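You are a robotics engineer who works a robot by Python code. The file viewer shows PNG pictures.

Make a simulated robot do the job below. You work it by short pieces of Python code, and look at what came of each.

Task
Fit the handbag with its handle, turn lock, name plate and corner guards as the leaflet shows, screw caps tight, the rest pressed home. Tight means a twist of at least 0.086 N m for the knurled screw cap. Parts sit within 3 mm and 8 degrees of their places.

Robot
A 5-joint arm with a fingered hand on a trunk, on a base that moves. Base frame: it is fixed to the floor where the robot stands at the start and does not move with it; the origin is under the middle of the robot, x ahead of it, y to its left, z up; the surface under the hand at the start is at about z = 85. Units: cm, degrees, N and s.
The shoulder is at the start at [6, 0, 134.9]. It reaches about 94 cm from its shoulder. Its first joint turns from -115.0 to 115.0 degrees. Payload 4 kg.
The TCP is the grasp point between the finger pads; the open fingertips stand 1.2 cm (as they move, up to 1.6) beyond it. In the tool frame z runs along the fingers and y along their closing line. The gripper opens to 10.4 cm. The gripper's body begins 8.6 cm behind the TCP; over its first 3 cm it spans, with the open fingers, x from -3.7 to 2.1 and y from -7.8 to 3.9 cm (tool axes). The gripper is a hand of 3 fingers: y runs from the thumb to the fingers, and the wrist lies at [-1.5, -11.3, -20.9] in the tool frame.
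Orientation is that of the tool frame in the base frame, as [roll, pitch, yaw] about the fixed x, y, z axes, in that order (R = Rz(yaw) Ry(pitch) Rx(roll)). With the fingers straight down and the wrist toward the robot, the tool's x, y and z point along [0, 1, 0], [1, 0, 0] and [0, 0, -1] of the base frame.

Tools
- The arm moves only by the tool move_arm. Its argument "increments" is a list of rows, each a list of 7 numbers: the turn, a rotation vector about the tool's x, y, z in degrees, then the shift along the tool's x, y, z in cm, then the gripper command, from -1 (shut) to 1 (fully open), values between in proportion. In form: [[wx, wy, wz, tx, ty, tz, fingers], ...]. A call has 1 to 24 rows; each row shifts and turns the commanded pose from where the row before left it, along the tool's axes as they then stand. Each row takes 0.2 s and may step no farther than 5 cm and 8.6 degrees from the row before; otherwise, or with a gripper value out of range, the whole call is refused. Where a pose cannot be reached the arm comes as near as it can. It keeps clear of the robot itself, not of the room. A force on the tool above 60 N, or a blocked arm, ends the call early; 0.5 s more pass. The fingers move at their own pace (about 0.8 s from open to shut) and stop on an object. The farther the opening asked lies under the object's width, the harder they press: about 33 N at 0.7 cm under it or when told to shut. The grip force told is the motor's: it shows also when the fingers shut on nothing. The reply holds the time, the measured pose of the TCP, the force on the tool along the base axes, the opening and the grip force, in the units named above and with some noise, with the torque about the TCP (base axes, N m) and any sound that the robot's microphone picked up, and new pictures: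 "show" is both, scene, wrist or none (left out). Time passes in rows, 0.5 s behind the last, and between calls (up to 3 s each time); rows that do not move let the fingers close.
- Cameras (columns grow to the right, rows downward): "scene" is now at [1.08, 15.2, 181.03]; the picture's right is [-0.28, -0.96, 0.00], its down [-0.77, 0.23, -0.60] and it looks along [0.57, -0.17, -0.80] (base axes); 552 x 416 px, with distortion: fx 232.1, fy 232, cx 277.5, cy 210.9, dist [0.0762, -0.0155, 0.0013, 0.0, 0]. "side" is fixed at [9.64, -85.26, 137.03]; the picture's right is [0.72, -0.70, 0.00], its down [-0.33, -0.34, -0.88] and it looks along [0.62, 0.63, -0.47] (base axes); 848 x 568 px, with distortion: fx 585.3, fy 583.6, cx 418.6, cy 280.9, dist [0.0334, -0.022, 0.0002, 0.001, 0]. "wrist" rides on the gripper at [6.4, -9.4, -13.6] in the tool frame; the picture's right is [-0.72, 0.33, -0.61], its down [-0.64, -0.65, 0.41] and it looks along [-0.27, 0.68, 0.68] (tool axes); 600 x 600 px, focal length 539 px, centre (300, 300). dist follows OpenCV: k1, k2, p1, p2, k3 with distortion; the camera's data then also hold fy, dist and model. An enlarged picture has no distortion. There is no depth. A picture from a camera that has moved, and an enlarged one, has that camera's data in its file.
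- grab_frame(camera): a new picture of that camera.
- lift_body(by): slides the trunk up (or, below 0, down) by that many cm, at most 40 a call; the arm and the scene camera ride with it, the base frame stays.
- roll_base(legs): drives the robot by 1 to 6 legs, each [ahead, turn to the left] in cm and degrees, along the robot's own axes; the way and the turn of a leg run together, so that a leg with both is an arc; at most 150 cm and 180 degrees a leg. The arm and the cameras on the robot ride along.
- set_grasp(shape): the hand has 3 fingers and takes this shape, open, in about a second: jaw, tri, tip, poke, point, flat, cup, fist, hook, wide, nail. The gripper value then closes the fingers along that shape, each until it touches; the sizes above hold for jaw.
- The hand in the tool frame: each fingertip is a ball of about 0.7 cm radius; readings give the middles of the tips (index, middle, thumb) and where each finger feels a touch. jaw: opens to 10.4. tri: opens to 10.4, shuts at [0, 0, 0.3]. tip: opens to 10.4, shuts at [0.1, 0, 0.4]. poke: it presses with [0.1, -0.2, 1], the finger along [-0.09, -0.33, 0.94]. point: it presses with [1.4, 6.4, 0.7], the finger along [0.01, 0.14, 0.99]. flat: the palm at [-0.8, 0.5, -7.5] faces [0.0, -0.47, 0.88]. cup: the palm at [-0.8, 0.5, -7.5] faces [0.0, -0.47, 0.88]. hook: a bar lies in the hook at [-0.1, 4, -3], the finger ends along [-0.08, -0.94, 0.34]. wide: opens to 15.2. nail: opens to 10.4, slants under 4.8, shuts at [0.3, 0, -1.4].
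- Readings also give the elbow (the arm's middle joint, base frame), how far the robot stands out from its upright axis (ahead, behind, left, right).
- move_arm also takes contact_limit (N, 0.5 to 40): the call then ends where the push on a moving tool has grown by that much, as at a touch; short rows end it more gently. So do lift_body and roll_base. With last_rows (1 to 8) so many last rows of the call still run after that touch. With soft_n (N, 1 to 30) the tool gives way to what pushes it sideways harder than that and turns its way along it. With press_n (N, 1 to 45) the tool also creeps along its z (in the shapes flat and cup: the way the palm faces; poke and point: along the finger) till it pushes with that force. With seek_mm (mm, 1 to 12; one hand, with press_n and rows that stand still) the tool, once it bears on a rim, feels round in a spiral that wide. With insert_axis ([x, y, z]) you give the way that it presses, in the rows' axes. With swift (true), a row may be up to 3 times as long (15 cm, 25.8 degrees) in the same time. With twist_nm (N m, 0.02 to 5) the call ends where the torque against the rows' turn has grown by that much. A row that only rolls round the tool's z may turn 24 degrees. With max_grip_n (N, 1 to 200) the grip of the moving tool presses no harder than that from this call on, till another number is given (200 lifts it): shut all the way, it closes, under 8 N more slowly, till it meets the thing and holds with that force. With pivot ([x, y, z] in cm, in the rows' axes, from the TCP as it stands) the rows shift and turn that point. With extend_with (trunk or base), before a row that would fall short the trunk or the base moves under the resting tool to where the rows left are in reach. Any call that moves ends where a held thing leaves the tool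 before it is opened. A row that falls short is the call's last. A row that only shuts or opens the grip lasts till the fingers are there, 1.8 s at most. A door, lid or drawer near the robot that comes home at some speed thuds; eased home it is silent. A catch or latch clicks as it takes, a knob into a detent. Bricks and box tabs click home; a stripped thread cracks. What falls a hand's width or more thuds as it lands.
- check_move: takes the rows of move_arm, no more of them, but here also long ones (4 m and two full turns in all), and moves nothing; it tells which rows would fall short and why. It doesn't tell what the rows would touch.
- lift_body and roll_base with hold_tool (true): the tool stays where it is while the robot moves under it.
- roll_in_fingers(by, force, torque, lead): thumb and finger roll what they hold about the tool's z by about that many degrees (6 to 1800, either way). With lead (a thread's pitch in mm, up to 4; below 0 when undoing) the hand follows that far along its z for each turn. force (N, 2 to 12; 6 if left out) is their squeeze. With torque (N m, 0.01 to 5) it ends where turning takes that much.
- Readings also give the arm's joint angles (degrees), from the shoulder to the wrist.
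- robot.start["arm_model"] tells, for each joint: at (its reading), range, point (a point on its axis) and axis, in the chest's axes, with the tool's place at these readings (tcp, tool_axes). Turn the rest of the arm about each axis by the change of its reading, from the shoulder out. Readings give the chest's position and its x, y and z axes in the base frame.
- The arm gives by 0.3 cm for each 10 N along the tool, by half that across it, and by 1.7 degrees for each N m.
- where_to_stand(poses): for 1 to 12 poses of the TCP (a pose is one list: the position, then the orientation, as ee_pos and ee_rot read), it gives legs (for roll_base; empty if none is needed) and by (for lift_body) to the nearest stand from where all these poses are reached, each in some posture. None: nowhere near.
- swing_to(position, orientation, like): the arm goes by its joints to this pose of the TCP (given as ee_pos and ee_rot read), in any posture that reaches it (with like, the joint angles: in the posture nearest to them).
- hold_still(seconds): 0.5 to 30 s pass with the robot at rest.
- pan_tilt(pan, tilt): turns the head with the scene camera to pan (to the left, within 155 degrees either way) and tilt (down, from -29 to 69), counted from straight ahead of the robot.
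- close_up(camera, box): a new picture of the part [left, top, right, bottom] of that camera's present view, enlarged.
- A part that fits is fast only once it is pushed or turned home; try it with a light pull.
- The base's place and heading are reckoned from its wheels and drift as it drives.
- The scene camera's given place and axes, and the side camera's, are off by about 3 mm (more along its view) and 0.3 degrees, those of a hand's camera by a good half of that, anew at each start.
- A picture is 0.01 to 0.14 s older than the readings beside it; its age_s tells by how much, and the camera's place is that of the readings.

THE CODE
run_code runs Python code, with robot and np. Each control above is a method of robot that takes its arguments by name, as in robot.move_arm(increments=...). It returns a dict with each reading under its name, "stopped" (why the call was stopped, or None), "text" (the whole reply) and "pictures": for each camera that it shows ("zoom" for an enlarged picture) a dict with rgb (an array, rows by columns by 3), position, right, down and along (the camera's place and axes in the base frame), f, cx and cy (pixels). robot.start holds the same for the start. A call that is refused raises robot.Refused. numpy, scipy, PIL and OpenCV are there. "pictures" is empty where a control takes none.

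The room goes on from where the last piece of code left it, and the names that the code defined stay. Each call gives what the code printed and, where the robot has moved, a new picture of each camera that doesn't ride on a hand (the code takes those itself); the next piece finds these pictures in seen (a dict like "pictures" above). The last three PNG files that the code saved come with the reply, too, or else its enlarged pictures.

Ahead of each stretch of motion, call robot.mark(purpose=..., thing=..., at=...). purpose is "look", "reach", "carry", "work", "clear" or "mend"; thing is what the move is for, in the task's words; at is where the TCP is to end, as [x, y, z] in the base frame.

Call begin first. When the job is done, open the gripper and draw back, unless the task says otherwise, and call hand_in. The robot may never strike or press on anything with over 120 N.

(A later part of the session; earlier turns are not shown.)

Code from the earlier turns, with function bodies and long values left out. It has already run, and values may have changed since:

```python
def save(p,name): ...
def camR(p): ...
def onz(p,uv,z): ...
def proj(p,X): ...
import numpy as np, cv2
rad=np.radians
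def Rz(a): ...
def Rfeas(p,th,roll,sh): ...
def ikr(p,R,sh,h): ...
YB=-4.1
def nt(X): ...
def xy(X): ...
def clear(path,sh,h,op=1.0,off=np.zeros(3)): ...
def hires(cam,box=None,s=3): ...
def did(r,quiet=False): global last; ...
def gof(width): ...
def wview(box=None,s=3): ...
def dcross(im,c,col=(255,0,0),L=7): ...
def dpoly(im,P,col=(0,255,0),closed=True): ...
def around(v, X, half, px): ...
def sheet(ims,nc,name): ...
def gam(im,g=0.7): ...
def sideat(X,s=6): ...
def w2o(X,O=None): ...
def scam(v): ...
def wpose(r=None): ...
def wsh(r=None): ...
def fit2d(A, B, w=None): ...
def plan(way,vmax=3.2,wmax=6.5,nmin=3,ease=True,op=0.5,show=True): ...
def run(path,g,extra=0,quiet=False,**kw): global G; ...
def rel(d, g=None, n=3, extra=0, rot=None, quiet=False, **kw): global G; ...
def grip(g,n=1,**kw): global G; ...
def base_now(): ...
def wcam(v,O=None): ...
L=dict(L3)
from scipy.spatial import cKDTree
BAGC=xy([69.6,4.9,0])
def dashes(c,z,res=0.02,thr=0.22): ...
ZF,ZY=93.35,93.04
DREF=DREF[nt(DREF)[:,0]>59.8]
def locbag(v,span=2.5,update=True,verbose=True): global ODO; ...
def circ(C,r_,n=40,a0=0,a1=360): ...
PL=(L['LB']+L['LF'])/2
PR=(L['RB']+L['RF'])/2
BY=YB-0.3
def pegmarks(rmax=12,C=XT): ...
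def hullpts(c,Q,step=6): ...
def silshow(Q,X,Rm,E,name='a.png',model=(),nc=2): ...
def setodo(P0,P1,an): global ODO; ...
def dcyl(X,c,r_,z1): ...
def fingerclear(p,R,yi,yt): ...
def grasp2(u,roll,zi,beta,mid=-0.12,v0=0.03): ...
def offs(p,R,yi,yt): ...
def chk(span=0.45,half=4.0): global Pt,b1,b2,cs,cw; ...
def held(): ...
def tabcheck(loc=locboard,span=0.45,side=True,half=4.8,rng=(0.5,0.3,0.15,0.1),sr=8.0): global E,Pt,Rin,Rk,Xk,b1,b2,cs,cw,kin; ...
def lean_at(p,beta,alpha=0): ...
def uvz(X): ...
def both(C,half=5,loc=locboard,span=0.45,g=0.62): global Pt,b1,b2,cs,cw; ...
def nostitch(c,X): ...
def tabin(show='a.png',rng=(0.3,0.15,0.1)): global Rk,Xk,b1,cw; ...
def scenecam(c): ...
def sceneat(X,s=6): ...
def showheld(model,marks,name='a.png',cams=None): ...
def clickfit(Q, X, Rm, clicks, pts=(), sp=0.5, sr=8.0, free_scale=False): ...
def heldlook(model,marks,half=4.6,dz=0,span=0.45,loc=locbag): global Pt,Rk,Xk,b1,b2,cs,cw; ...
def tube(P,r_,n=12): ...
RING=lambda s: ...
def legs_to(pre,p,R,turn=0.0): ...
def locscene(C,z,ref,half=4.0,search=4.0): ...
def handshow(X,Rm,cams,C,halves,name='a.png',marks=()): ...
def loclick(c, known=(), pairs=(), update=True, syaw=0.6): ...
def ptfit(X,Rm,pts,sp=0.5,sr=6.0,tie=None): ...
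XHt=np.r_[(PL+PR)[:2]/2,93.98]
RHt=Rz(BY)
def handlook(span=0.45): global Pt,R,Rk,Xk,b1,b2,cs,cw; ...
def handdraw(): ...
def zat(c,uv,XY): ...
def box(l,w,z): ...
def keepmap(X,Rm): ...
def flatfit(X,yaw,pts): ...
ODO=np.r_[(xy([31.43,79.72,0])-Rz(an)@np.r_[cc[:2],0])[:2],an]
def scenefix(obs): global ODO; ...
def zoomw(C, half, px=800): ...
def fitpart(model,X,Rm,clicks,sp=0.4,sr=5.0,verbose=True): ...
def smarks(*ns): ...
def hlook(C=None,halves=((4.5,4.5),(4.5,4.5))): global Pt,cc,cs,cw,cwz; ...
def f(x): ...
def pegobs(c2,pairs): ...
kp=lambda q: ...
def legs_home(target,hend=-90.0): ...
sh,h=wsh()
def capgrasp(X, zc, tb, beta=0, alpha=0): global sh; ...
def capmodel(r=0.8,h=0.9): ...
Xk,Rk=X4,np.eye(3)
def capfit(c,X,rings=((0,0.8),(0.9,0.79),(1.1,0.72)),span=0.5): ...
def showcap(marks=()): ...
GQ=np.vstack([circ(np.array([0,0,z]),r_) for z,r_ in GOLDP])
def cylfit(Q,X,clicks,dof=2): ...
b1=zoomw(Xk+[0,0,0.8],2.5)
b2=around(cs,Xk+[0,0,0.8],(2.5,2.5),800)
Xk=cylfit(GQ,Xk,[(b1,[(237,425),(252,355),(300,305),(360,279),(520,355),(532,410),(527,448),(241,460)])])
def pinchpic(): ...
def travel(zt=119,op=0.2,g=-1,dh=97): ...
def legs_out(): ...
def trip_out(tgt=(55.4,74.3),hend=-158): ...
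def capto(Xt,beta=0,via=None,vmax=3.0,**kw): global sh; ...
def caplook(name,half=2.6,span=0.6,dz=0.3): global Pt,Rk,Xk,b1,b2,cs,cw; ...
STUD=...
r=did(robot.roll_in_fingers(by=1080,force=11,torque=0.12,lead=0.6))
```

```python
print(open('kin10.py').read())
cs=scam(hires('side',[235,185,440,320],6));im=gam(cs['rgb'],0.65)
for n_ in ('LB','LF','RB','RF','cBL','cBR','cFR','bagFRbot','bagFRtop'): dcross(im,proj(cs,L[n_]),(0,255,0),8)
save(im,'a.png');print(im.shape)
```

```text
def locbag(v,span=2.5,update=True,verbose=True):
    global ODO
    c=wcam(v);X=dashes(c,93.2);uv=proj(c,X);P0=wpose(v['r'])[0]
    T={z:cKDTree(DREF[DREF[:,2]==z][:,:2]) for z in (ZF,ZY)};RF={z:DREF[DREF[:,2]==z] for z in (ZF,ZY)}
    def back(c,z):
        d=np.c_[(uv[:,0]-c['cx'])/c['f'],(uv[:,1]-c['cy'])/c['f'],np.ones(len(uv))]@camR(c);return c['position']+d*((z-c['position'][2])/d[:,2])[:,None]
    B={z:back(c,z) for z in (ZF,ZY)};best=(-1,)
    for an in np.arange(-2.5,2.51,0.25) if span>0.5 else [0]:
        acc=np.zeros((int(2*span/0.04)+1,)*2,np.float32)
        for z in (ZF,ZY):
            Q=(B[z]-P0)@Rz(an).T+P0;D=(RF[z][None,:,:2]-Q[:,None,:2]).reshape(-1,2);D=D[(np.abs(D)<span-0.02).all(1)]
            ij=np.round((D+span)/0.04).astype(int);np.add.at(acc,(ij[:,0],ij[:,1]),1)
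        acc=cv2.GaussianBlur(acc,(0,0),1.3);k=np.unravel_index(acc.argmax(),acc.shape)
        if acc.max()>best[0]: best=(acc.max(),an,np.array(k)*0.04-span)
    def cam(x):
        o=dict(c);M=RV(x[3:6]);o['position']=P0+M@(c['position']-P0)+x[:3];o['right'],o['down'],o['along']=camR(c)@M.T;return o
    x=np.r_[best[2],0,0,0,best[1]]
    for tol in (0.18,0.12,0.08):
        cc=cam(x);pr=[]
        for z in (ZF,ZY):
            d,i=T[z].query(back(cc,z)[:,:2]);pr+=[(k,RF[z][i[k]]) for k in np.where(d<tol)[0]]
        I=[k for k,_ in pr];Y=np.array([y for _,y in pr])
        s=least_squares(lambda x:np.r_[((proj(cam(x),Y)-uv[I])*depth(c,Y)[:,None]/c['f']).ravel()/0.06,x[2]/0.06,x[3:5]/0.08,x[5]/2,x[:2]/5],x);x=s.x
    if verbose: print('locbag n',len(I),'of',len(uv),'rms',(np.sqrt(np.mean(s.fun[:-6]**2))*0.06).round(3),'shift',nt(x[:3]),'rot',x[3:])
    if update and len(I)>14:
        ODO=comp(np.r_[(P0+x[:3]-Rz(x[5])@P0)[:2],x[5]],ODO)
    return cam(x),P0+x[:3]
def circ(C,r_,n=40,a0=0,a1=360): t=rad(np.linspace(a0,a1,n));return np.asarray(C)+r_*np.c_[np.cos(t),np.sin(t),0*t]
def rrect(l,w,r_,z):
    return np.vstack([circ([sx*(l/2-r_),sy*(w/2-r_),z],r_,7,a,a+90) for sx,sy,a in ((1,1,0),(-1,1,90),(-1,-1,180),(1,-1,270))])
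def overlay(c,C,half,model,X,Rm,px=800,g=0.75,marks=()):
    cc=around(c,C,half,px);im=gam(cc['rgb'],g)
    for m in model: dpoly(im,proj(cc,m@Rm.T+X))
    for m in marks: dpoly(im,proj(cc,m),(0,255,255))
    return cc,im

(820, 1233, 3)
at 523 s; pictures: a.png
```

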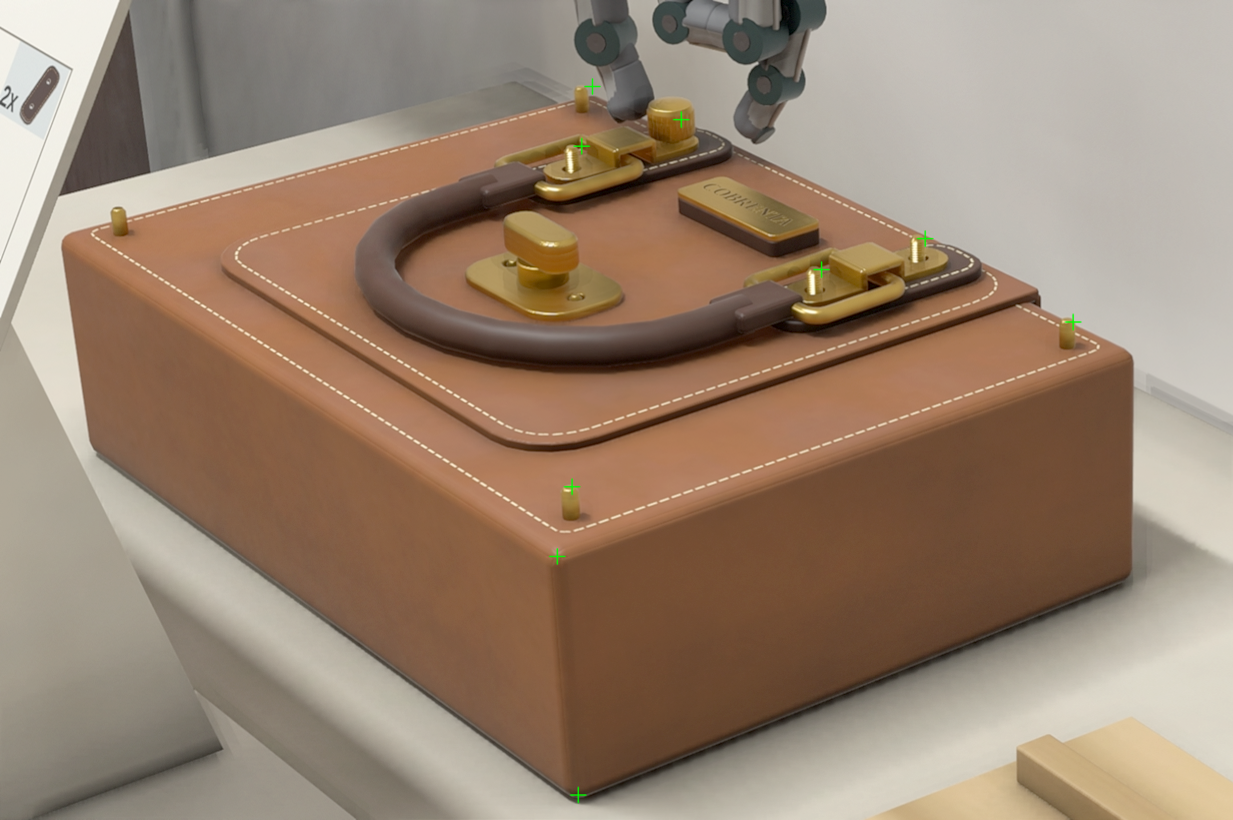

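```python
P1=wpose()[0];setodo(P1,P1-xy([0.4,-0.26,0]),-0.11);print(nt(wpose()[0]),base_now())
BAGK=['LB','LF','RB','RF','cBL','cBR','cFR','bagFRbot','bagFRtop','name','pL','pR','post']
def bagmove(D):
    global DREF,PL,PR,XHt,RHt,BY,BAGC
    f=lambda q:np.asarray(q)@Rz(D[2]).T+np.r_[D[:2],0]
    DREF=f(DREF);DREF[:,2]=np.where(np.abs(DREF[:,2]-ZF)<np.abs(DREF[:,2]-ZY),ZF,ZY)
    for k in BAGK: L[k]=f(L[k])
    for k in STUD: STUD[k]=f(STUD[k])
    PL,PR,XHt=f(PL),f(PR),f(XHt);RHt=Rz(D[2])@RHt;BY+=D[2];print('bag centre moved',nt(f(BAGC)-BAGC),round(D[2],2));BAGC=f(BAGC)
def bagfit(cams,span=1.0,angs=np.arange(-3,3.01,0.25)):
    # rigid move of the bag that takes the stitch map onto what the cameras see
    obs=[]
    for c in cams:
        X=dashes(c,93.2);uv=proj(c,X);d=np.c_[(uv[:,0]-c['cx'])/c['f'],(uv[:,1]-c['cy'])/c['f'],np.ones(len(uv))]@camR(c)
        obs.append({z:c['position']+d*((z-c['position'][2])/d[:,2])[:,None] for z in (ZF,ZY)})
    best=(-1,)
    for an in angs:
        acc=np.zeros((int(2*span/0.04)+1,)*2,np.float32);Q=(DREF-BAGC)@Rz(an).T+BAGC
        for o in obs:
            for z in (ZF,ZY):
                D=(o[z][None,:,:2]-Q[DREF[:,2]==z][:,None,:2]).reshape(-1,2);D=D[(np.abs(D)<span-0.02).all(1)];ij=np.round((D+span)/0.04).astype(int);np.add.at(acc,(ij[:,0],ij[:,1]),1)
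        acc=cv2.GaussianBlur(acc,(0,0),1.3);k=np.unravel_index(acc.argmax(),acc.shape)
        if acc.max()>best[0]: best=(acc.max(),an,np.array(k)*0.04-span)
    D=np.r_[(BAGC-Rz(best[1])@BAGC)[:2]+best[2],best[1]]
    for tol in (0.15,0.1):
        Q=DREF@Rz(D[2]).T+np.r_[D[:2],0];A=[];B=[];ns=[]
        for o in obs:
            n0=len(A)
            for z in (ZF,ZY):
                m=np.where(DREF[:,2]==z)[0];d,i=cKDTree(Q[m][:,:2]).query(o[z][:,:2]);A+=list(DREF[m[i[d<tol]]]);B+=list(o[z][d<tol])
            ns.append(len(A)-n0)
        D,e=fit2d(A,B)
    print('bagfit n',ns,'rms',np.sqrt((e**2).mean()).round(3),'centre',nt(BAGC@Rz(D[2]).T+np.r_[D[:2],0]-BAGC),'LB',nt(L['LB']@Rz(D[2]).T+np.r_[D[:2],0]-L['LB']),'an',D[2].round(2));return D
v=wview();cw=wcam(v);D1=bagfit([cw]);D2=bagfit([cs])
for n_,uv in (('LF',(571,148)),('RB',(918,239)),('RF',(814,270)),('cBL',(581,88)),('cBR',(1068,321)),('cFR',(570,488))): print(n_,nt(onz(cs,uv,L[n_][2])-L[n_]))
```

```text
[78.51 11.88 95.22] (array([56.01, 74.24]), np.float64(-158.47385097290092))
bagfit n [38] rms 0.017 centre [-0.26  0.18  0.  ] LB [-0.35  0.28  0.  ] an 0.69
bagfit n [302] rms 0.008 centre [-0.22  0.09  0.  ] LB [-0.29  0.17  0.  ] an 0.6
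LF [-0.38  0.04  0.  ]
RB [-0.21  0.08  0.  ]
RF [-0.21  0.08 -0.  ]
cBL [-0.41  0.08  0.  ]
cBR [-0.08  0.12  0.  ]
cFR [-0.09 -0.06  0.  ]
at 523 s; pictures: 2605_zoom.png, 2606_zoom.png, 2607_zoom.png
```

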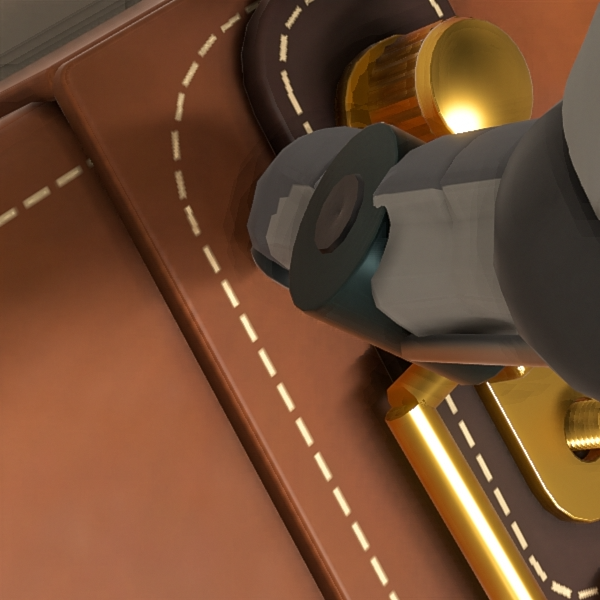

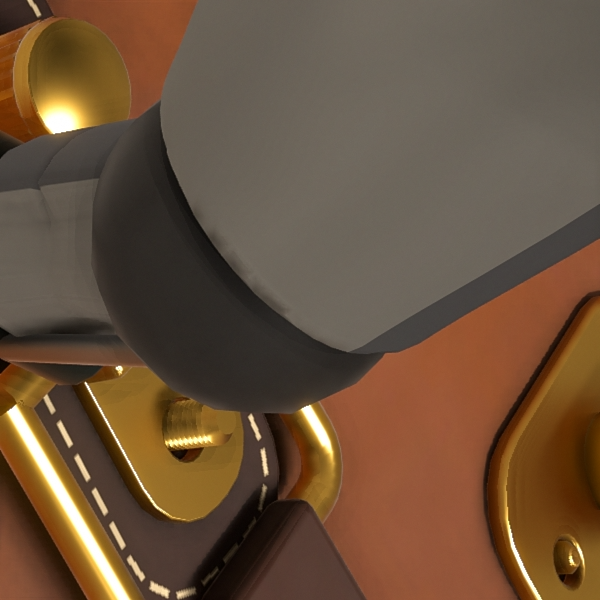

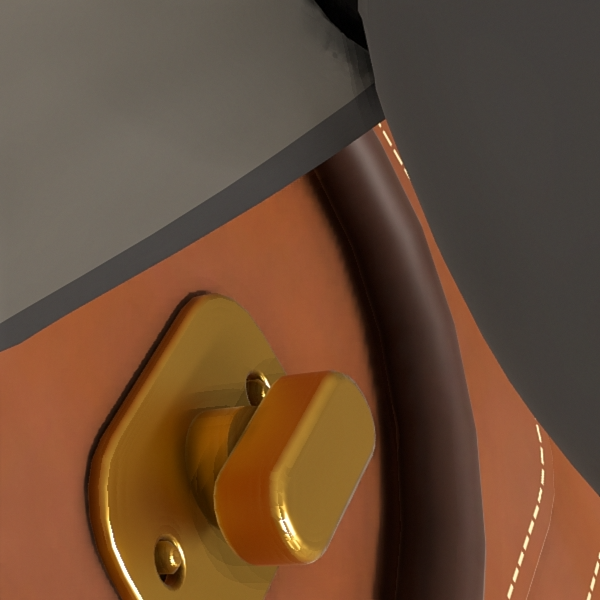

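```python
bagmove(D2)
v=wview();cw,Pt=locbag(v,0.45);print(nt(Pt))
def sidezoom(X,half,n=3):
    cc=[scam(sideat(X)) for i in range(n)];c=dict(cc[0]);c['rgb']=np.mean([k['rgb'] for k in cc],0).astype(np.uint8);return around(c,X,(half,half),800)
def capstate(name,z=94.15,half=1.8):
    global b1,b2,Xk,Rk
    Xk=np.r_[STUD[name][:2],z];Rk=np.eye(3);b1=zoomw(Xk+[0,0,0.5],half);b2=sidezoom(Xk+[0,0,0.5],half)
    ims=[]
    for c in (b1,b2):
        im=gam(c['rgb'],0.62);dpoly(im,hullpts(c,GQ+Xk)[2],(0,255,0));dpoly(im,proj(c,circ(np.r_[STUD[name][:2],93.96],0.72)),(0,255,255));ims.append(im)
    sheet(ims,2,'a.png')
capstate('LB')
```

```text
bag centre moved [-0.22  0.09  0.  ] 0.6
locbag n 39 of 93 rms 0.012 shift [ 0.06 -0.08  0.04] rot [ 0.01 -0.02 -0.08]
[78.57 11.8  95.25]
at 523 s; pictures: a.png
```

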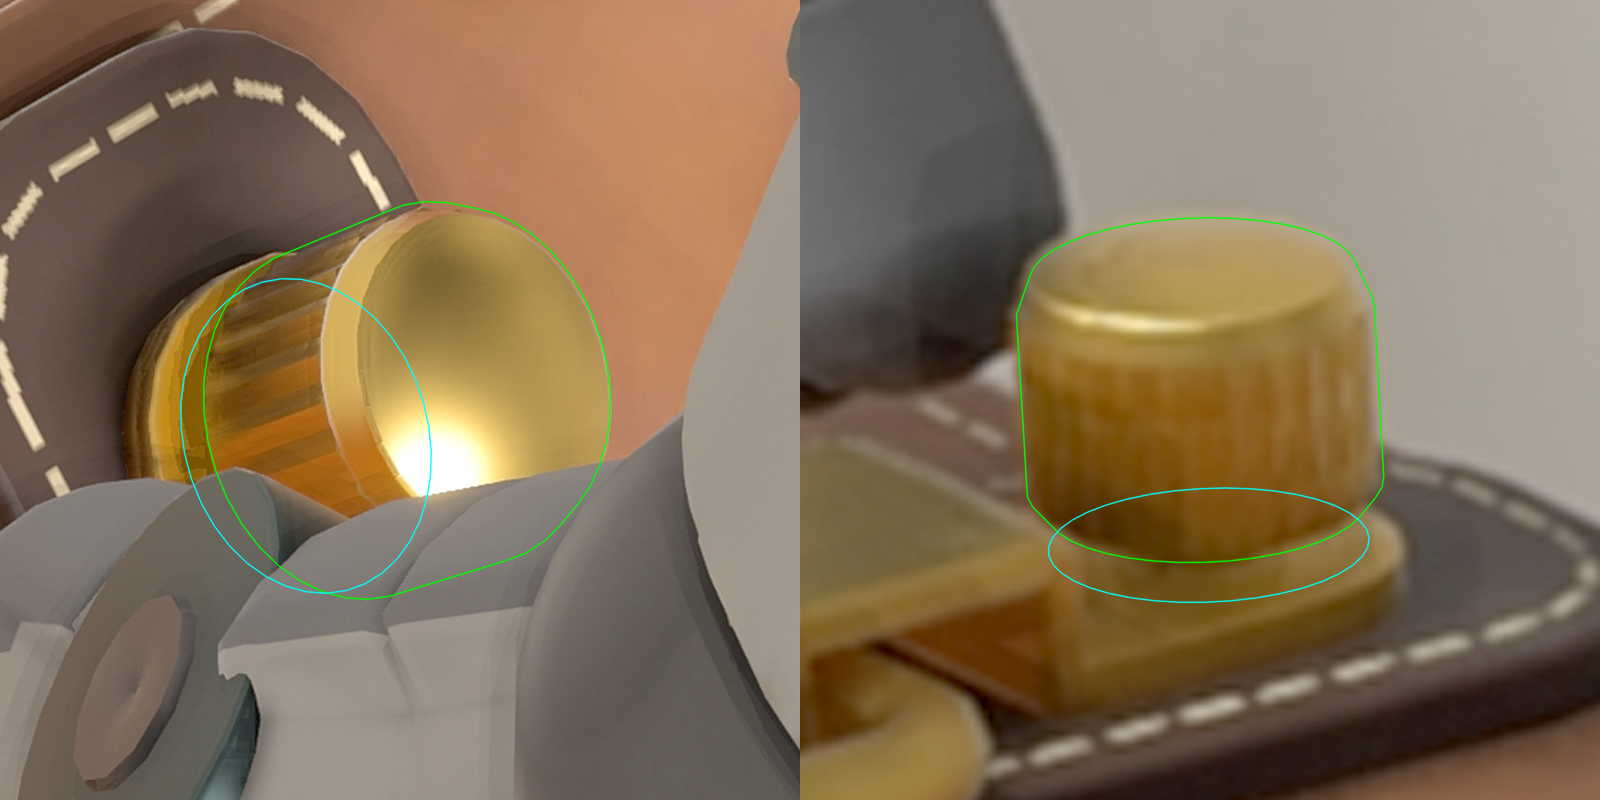

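```python
def oncap(name,zb,beta,tb=(0.02,-0.06,0.45)):
    # TCP pose with the middle of the two tips on the stud's axis at height zb
    p,th,ro,y=capgrasp(np.r_[STUD[name][:2],0],zb,tb,beta);return (p-(Pt-wpose()[0]),th,ro),y
w,y=oncap('LB',94.9,-8);print(y,nt(w[0]))
robot.mark(purpose='mend',thing='first screw cap (grip anew)',at=[round(float(x),1) for x in w2o(w[0])])
r=run(plan([w],vmax=0.4,wmax=4,op=0.2),np.linspace(gof(3.4),gof(2.2),4)[-1],extra=1,contact_limit=2)
v=wview();cw,Pt=locbag(v,0.45);R=wpose()[1];print('axis in tool',R.T@(np.r_[STUD['LB'][:2],94.9]-Pt))
capstate('LB',half=2.6)
```

```text
-78.22624847805078 [77.65 11.77 95.31]
rows 6 clear {'fore': 16.8, 'upper': 27.6, 'hand': 18.0, 'cam': 26.0, 'tip': 31.5, 'fing': 27.1} qmin [-92.  55.  86.  -1.  -2.  55.] qmax [-90.8  55.9  88.3   1.   13.1  55.9]
t 524.2 pos [82.48, 17.8, 95.32] rot [179.8, -8.0, 20.7] F [0.2, -0.7, -1.4] M [-0.01, 0.01, -0.02] w 2.3 gf 0.1 stop None
  q [-90.8, 55.4, 0.0, 88.3, 0.0, -1.6, 13.1] base [51.48, 75.86, -149.7] chest [51.4, 76.18, 126.03] -149.61 tips [[-0.06, 1.79, 0.46], [-0.84, -0.46, -4.84], [0.05, -1.87, 0.34]] {"joints allow a turn about the tool's z of": [0.0, 0.0], 'stops so far': 3}
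  nt [77.73 11.7  95.36] err [ 0.08 -0.07  0.05] rot err [-0.18 -0.03  0.01]
locbag n 67 of 144 rms 0.016 shift [-0.03  0.12 -0.  ] rot [0.16 0.03 0.31]
axis in tool [-0.04 -0.01  0.46]
at 524 s; pictures: scene, side, a.png
```

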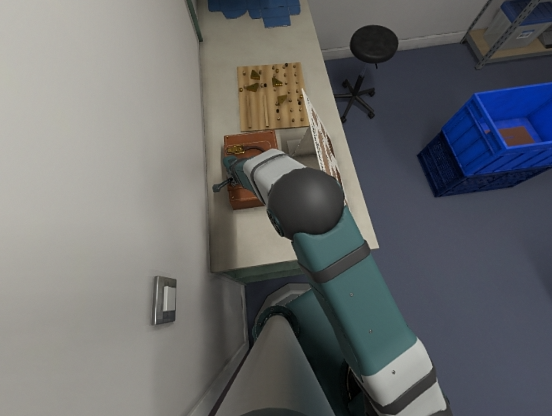

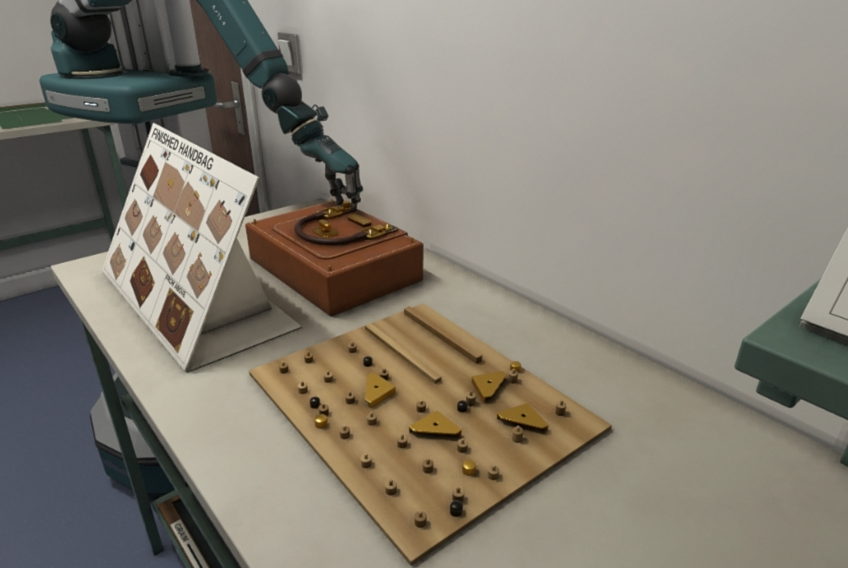

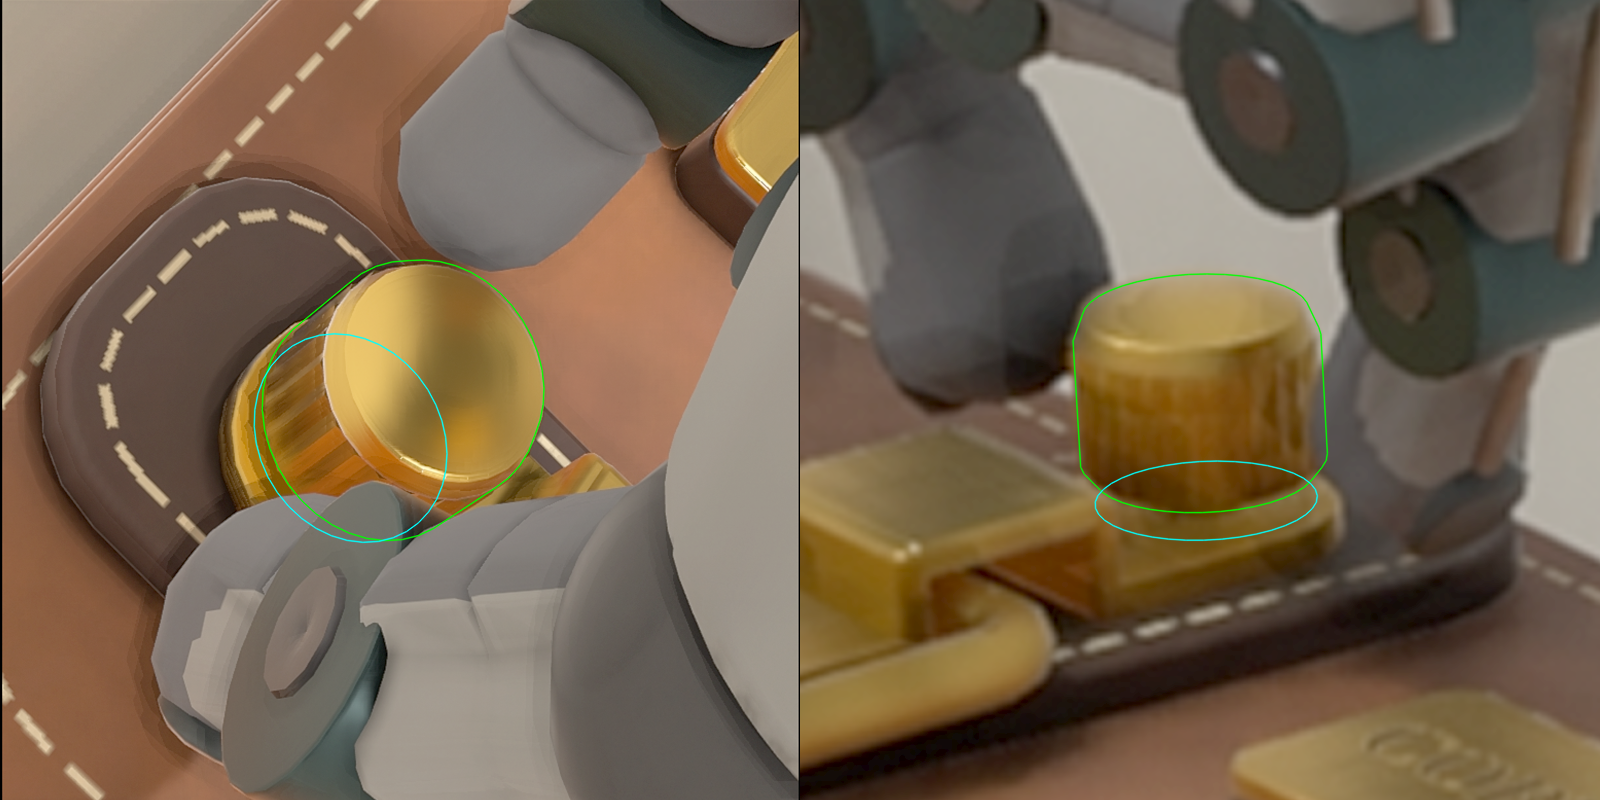

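```python
prev=(b1,b2)
robot.mark(purpose='work',thing='first screw cap (screw tight)',at=[round(float(x),1) for x in w2o(wpose()[0])])
r=did(robot.roll_in_fingers(by=120,force=6))
cs=scam(hires('side',[235,185,440,320],6));D2=bagfit([cs],0.5,np.arange(-1,1.01,0.25))
v=wview();cw,Pt=locbag(v,0.45);capstate('LB',half=2.6)
```

```text
t 531.4 pos [82.53, 17.85, 95.14] rot [179.9, -8.0, 20.8] F [0.1, 0.1, 0.3] M [-0.02, 0.0, -0.02] w 1.86 gf 0.1 stop it turns too hard, or the strokes slip, at about 0.07 N m
  q [-90.8, 55.4, 0.0, 88.3, 0.0, -1.6, 13.1] base [51.48, 75.86, -149.7] chest [51.41, 76.17, 126.03] -149.62 tips [[0.06, 1.76, 0.41], [-0.84, -0.32, -4.54], [0.1, -1.77, 0.37]] {'mean force': [-0.06, 0.35, -0.05], 'stops so far': 3, 'fingers rolled': 85.0, 'strokes': 2}
bagfit n [303] rms 0.008 centre [-0. -0.  0.] LB [-0. -0. -0.] an -0.0
locbag n 71 of 151 rms 0.015 shift [ 0.02 -0.04  0.03] rot [ 0.07 -0.02 -0.06]
at 531 s; pictures: scene, side, a.png
```

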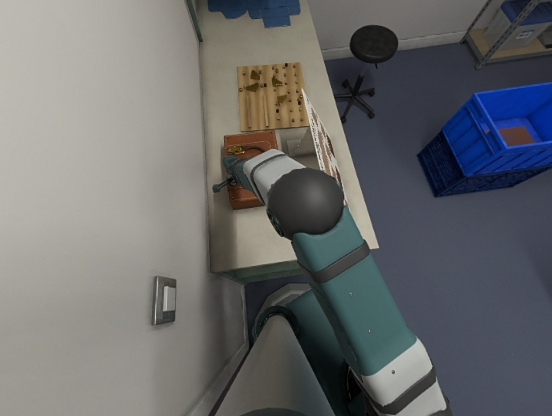

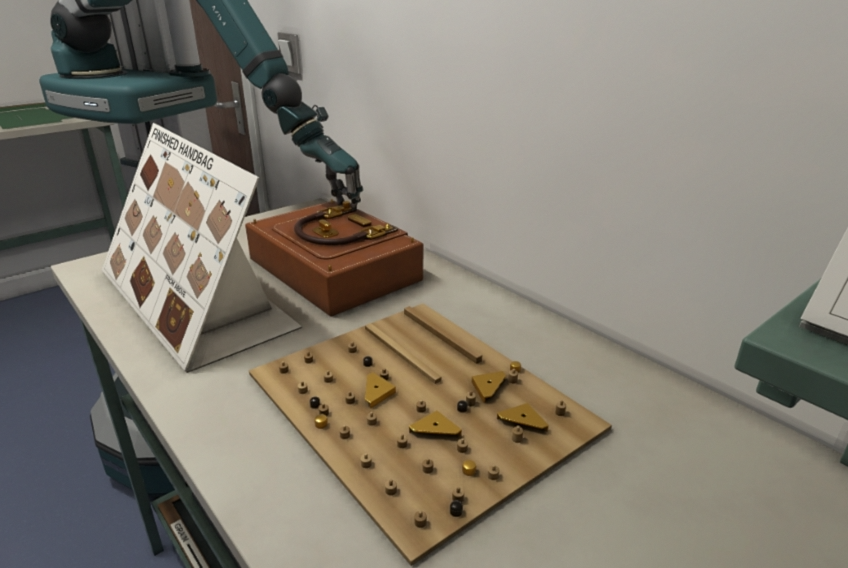

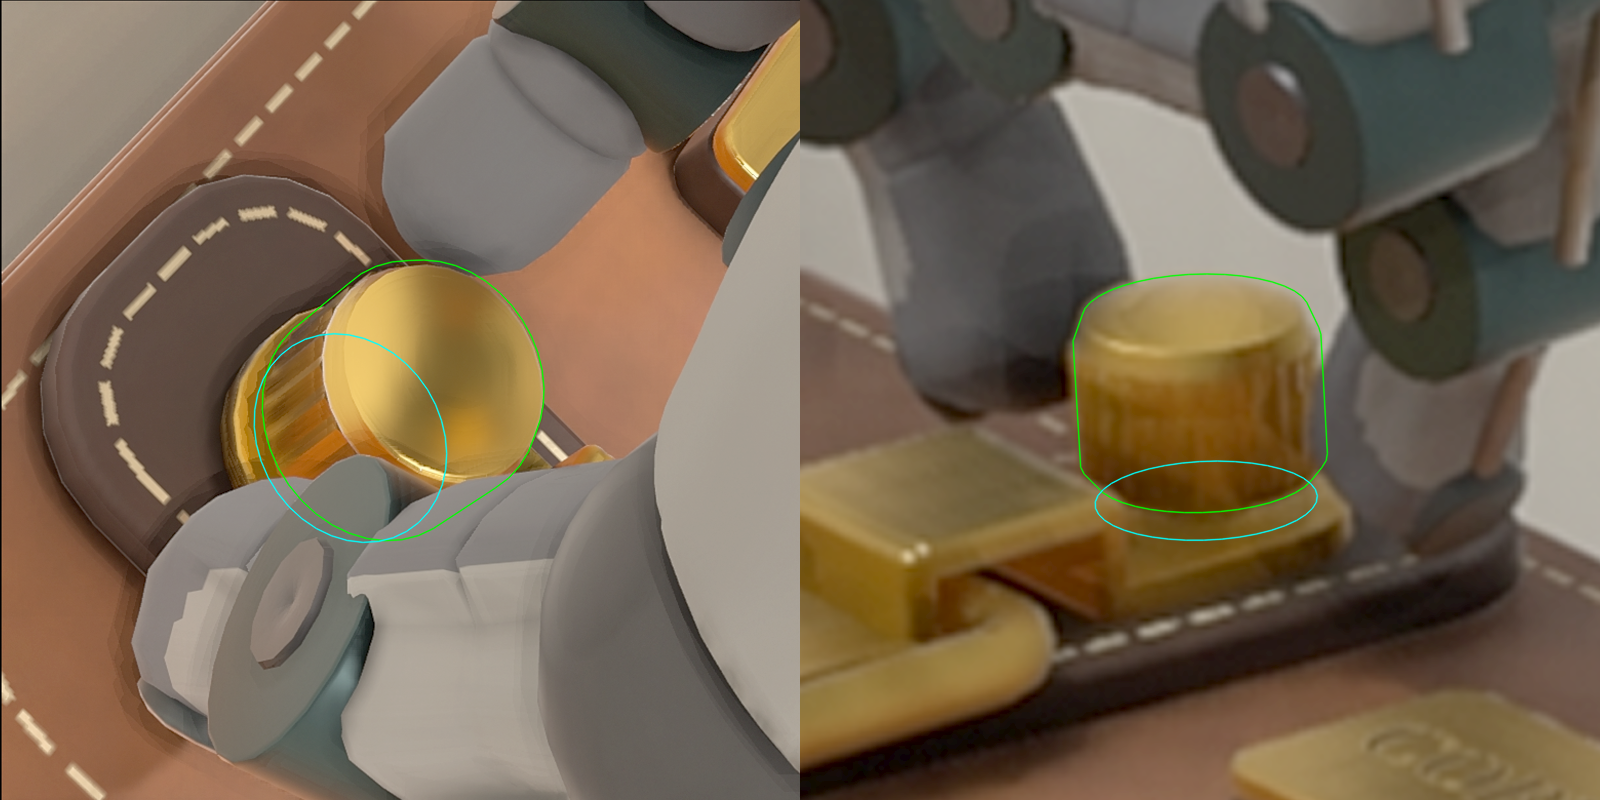

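```python
def unwrap(c,X,a0,a1,r_=0.8,z0=0.0,z1=1.15,da=0.2):
    A=rad(np.arange(a0,a1,da)+YB);Z=np.arange(z1,z0,-0.004)
    Q=X+np.stack([r_*np.cos(A)[None]+0*Z[:,None],r_*np.sin(A)[None]+0*Z[:,None],Z[:,None]+0*A[None]],-1)
    m=proj(c,Q).astype(np.float32);return cv2.remap(c['rgb'],m[...,0],m[...,1],cv2.INTER_CUBIC)
X=np.r_[STUD['LB'][:2],94.15]
ims=[gam(unwrap(c,X,-40,130),0.6) for c in (prev[0],b1)]+[gam(unwrap(c,X,150,320),0.6) for c in (prev[1],b2)]
sheet(ims,2,'b.png')
z1=zoomw(X+[0,0,0.6],1.3);save(gam(z1['rgb'],0.6),'c.png')
```

```text
at 531 s; pictures: b.png, c.png
```

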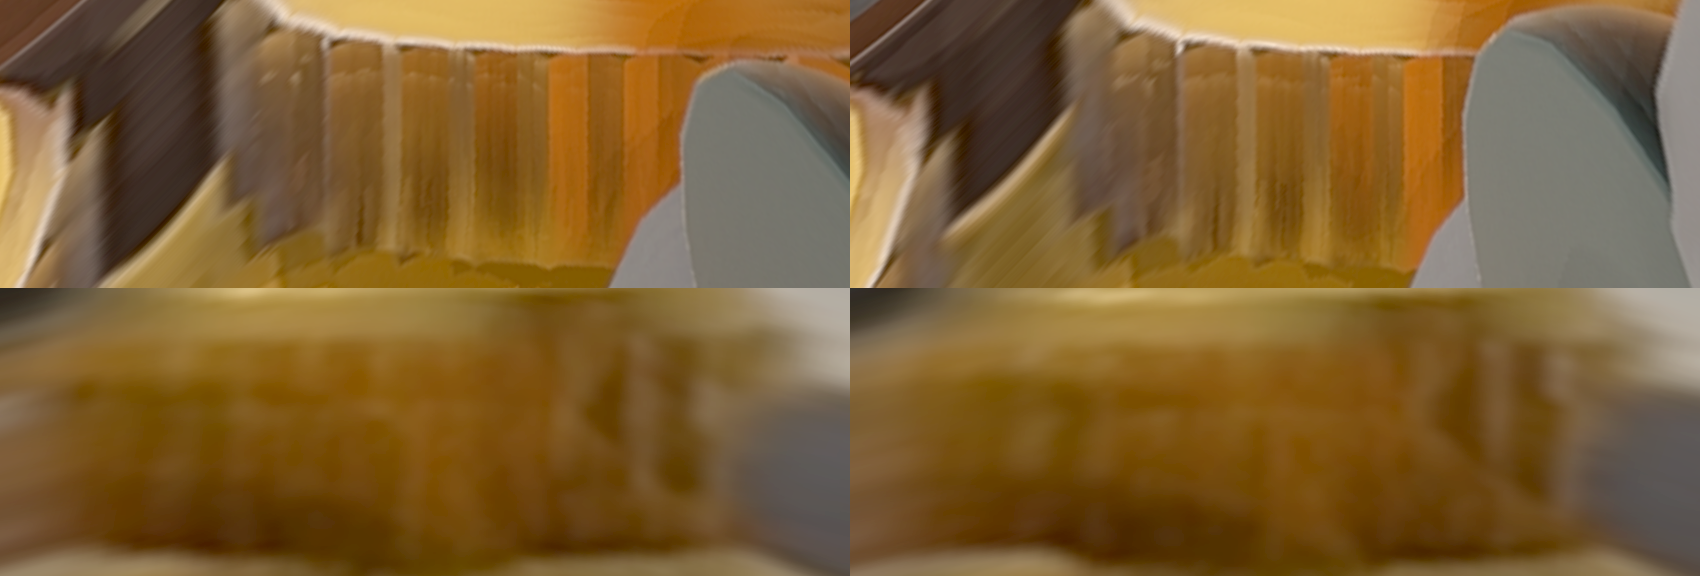

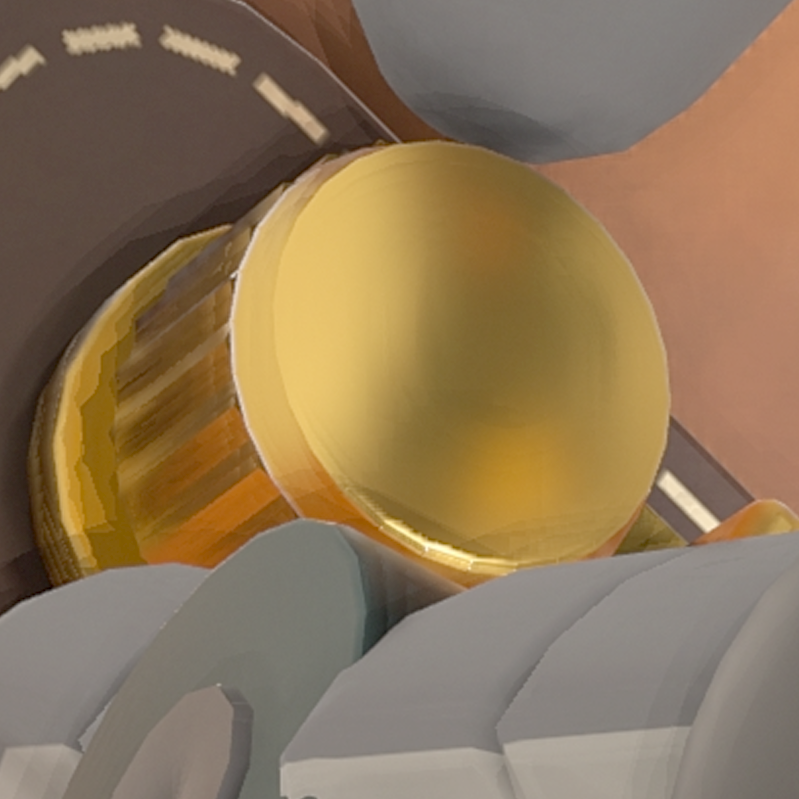

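```python
g=robot.grab_frame(camera='side');print([k for k in g if k!='pictures'])
def meanFM(n=12):
    out=[robot.grab_frame(camera='scene') for i in range(n)];return np.mean([o['force'] for o in out],0),np.mean([o['moment'] for o in out],0),out[-1]['time_s']
try: print(meanFM())
except Exception as e: print(e)
```

```text
['stopped', 'text', 'taken']
'force'
at 531 s; pictures: none, as the robot has not moved
```

```python
TB=np.array([0.06,-0.05,0.42])
def stroke_path(name,zb,b0,b1_,n):
    off=Pt-wpose()[0];out=[]
    for b in np.linspace(b0,b1_,n+1)[1:]:
        p,th,ro,y=capgrasp(np.r_[STUD[name][:2],0],zb,TB,b);out.append((p-off,Rfeas(p-off,th,ro,sh)))
    return out,y
def knurl(name,cams,z=94.15): sheet([gam(unwrap(c,np.r_[STUD[name][:2],z],-40,130),0.6) for c in cams],1,'b.png')
kb=b1
r=grip(-1,1,max_grip_n=8);held()
path,y=stroke_path('LB',94.88,-8,-13.5,3);print(y)
r=run(path,-1,extra=2,twist_nm=0.1)
v=wview();cw,Pt=locbag(v,0.45);capstate('LB',half=2.6);knurl('LB',(kb,b1))
```

```text
t 532.7 pos [82.51, 17.87, 95.12] rot [179.9, -8.0, 20.8] F [0.8, 0.9, -0.8] M [-0.01, 0.01, 0.01] w 1.06 gf 8.1 stop None
  q [-90.8, 55.4, 0.0, 88.4, 0.0, -1.7, 13.1] base [51.48, 75.86, -149.7] chest [51.44, 76.16, 126.03] -149.6 tips [[0.16, 1.07, 0.39], [-0.89, -0.28, -5.29], [0.08, -1.44, 0.24]] {'mean force': [0.55, 0.55, -0.01], 'touch': [[-0.01, 0.7, 0.35], None, [0.01, -0.84, 0.32]], "joints allow a turn about the tool's z of": [0.0, 0.0], 'stops so far': 3}
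touch [[-0.01, 0.7, 0.35], None, [0.01, -0.84, 0.32]] tips [[0.16, 1.07, 0.39], [-0.89, -0.28, -5.29], [0.08, -1.44, 0.24]] w 1.06
-85.20691603809556
t 533.8 pos [82.35, 17.8, 95.11] rot [-179.8, -13.3, 13.6] F [3.6, 1.5, 0.7] M [-0.01, -0.04, 0.01] w 1.07 gf 8.2 stop None
  q [-90.3, 55.2, 0.0, 90.0, 0.0, -4.0, 21.6] base [51.48, 75.86, -149.7] chest [51.46, 76.16, 126.03] -149.6 tips [[0.12, 1.12, 0.39], [-0.92, -0.3, -5.97], [0.11, -1.31, 0.3]] {'mean force': [2.97, 0.93, 0.09], 'touch': [[0.08, 0.66, 0.3], None, [0.09, -0.77, 0.38]], "joints allow a turn about the tool's z of": [0.0, 0.0], 'stops so far': 3}
  nt [77.59 11.82 95.21] err [ 0.02  0.01 -0.  ] rot err [0.2  0.18 0.11]
locbag n 77 of 164 rms 0.012 shift [ 0.   -0.04  0.03] rot [ 0.06 -0.02  0.03]
at 534 s; pictures: scene, side, a.png, b.png
```

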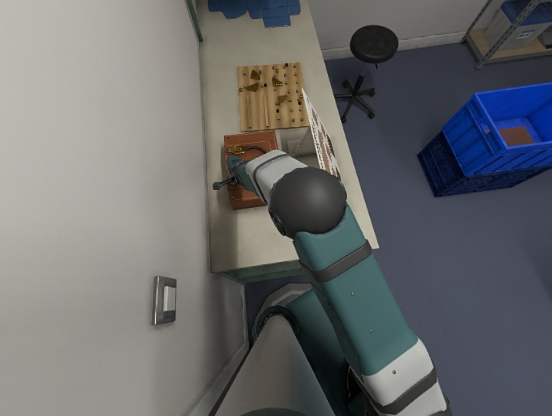

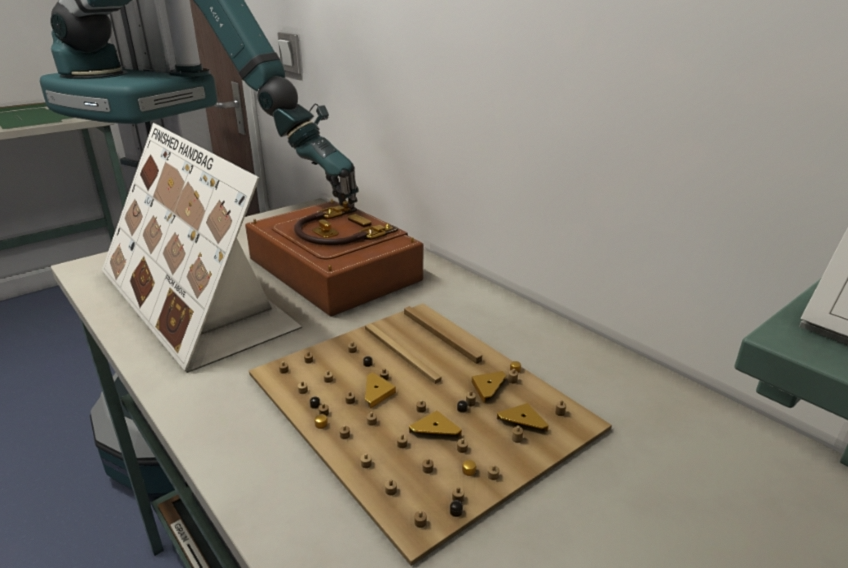

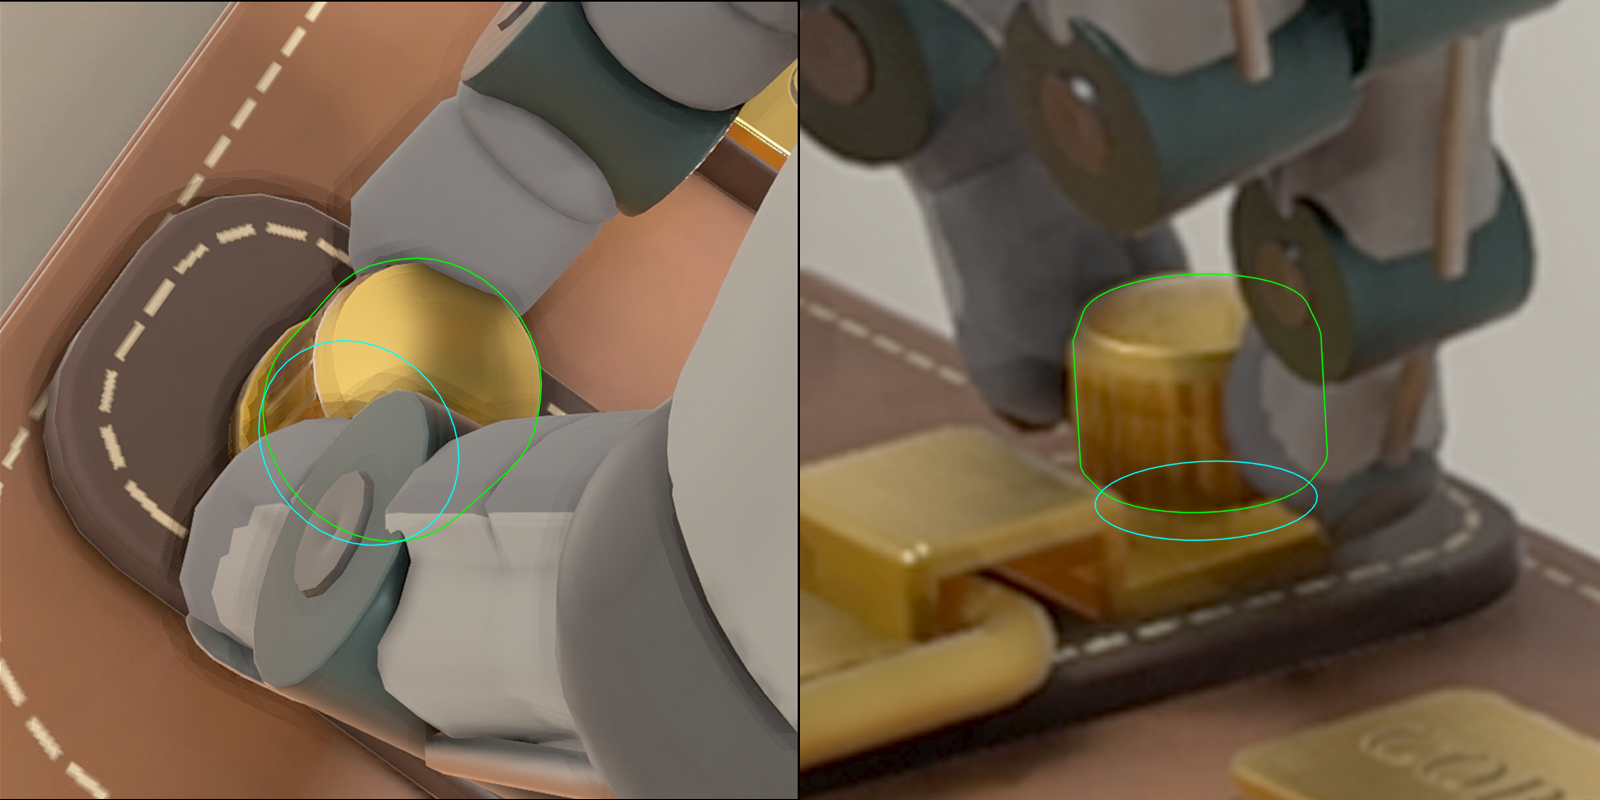

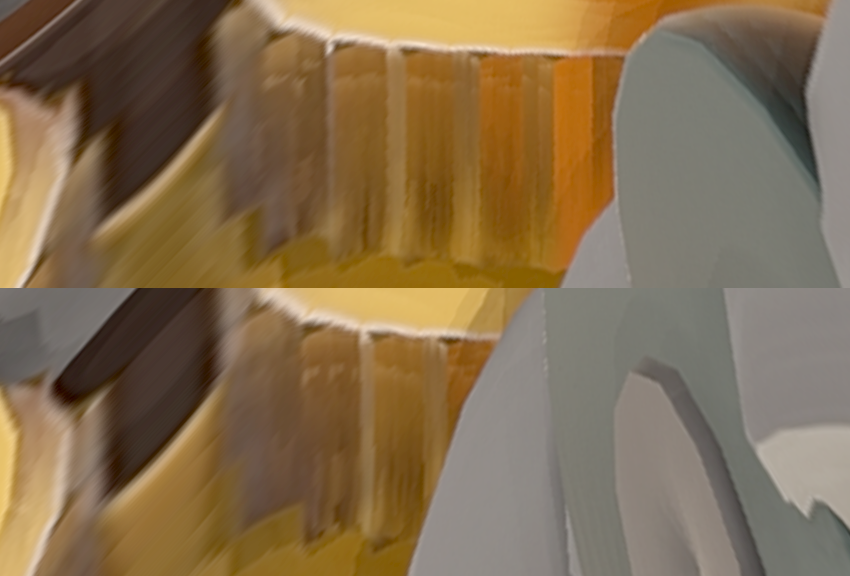

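```python
def pose_at(P,b,tb=None):
    tb=TB if tb is None else tb
    p,th,ro,y=capgrasp(np.r_[P[:2],0],P[2],tb,b);return p,Rfeas(p,th,ro,sh),y,ro
def Fnt(r): return nt(Rz(ODO[2])@np.array(r.get('mean force',r['force']))).round(1)
p,R=wpose();PV=p+R@TB+xy([0.1,0,0]);print(nt(PV),nt(STUD['LB']))
for b in (0,-10,-20,-30,-36,-42):
    q,Rq,y,ro=pose_at(PV,b);print(b,round(y,1),round(ro,1),clear([(q,Rq)],*wsh(),0.2),ikr(q,Rq,*wsh())['q'].round(0))
for b0,b1_ in ((-13.5,-14),(-14,-24),(-24,-35)):
    n=max(1,int(np.ceil(abs(b1_-b0)/3.6)));path=[pose_at(PV,b)[:2] for b in np.linspace(b0,b1_,n+1)[1:]]
    r=run(path,-1,extra=2,quiet=True,twist_nm=0.1,contact_limit=4,max_grip_n=5);print(b1_,Fnt(r),r['moment'],r['fingertips'][0],r['fingertips'][2],r.get('touch'))
    if r['stopped']: break
v=wview();cw,Pt=locbag(v,0.45);capstate('LB',half=2.6);R=wpose()[1];print('axis in tool',R.T@(np.r_[STUD['LB'][:2],PV[2]]-Pt))
```

```text
[77.84 11.84 94.81] [77.72 11.85 94.71]
0 -66.7 0.0 {'fore': 17.5, 'upper': 27.5, 'hand': 18.9, 'cam': 26.3, 'tip': 31.6, 'fing': 28.2} [-92.  56.  87.   1.   0.]
-10 -80.6 16.3 {'fore': 16.5, 'upper': 27.5, 'hand': 17.7, 'cam': 25.9, 'tip': 31.6, 'fing': 26.8} [-91.  55.  89.  -2.  16.]
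-20 -92.7 31.2 {'fore': np.float64(15.2), 'upper': 27.5, 'hand': 16.4, 'cam': 25.2, 'tip': 31.4, 'fing': 25.1} [-90.  55.  93.  -9.  31.]
-30 -102.2 43.8 {'fore': np.float64(13.7), 'upper': 27.3, 'hand': 15.1, 'cam': 24.2, 'tip': 31.3, 'fing': 23.9} [-90.  55.  97. -18.  44.]
-36 -106.8 50.4 {'fore': np.float64(12.9), 'upper': 27.0, 'hand': 14.5, 'cam': 23.6, 'tip': 31.3, 'fing': 23.4} [-89.  56.  99. -25.  50.]
-42 -110.5 56.2 {'fore': 12.1, 'upper': 26.6, 'hand': 14.1, 'cam': 23.0, 'tip': 31.3, 'fing': 23.1} [-89.  57. 101. -31.  56.]
  nt [77.6  11.77 95.21] err [-0.09 -0.01  0.  ] rot err [-0.25 -0.09 -0.05]
-14 [ 2.2  0.8 -0. ] [0.0, -0.02, 0.0] [0.12, 1.12, 0.39] [0.13, -1.38, 0.28] [[0.0, 0.71, 0.31], None, [0.11, -0.79, 0.28]]
  nt [77.61 11.8  95.14] err [-0.   -0.02 -0.03] rot err [ 0.33  0.16 -0.01]
-24 [1.5 1.1 0.8] [-0.02, 0.0, 0.0] [0.12, 1.12, 0.39] [-0.04, -1.4, 0.27] [[0.01, 0.63, 0.25], None, [-0.03, -0.78, 0.26]]
  nt [77.62 11.88 95.18] err [0.07 0.01 0.05] rot err [-0.17 -0.03  0.07]
-35 [ 1.5 -0.5 -0. ] [0.01, 0.02, 0.02] [-0.03, 1.19, 0.39] [-0.01, -1.3, 0.24] [[0.02, 0.79, 0.25], None, [-0.04, -0.83, 0.37]]
locbag n 130 of 208 rms 0.014 shift [-0.03  0.03  0.02] rot [ 0.12 -0.07 -0.06]
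axis in tool [-0.1   0.03  0.4 ]
at 537 s; pictures: scene, side, a.png
```

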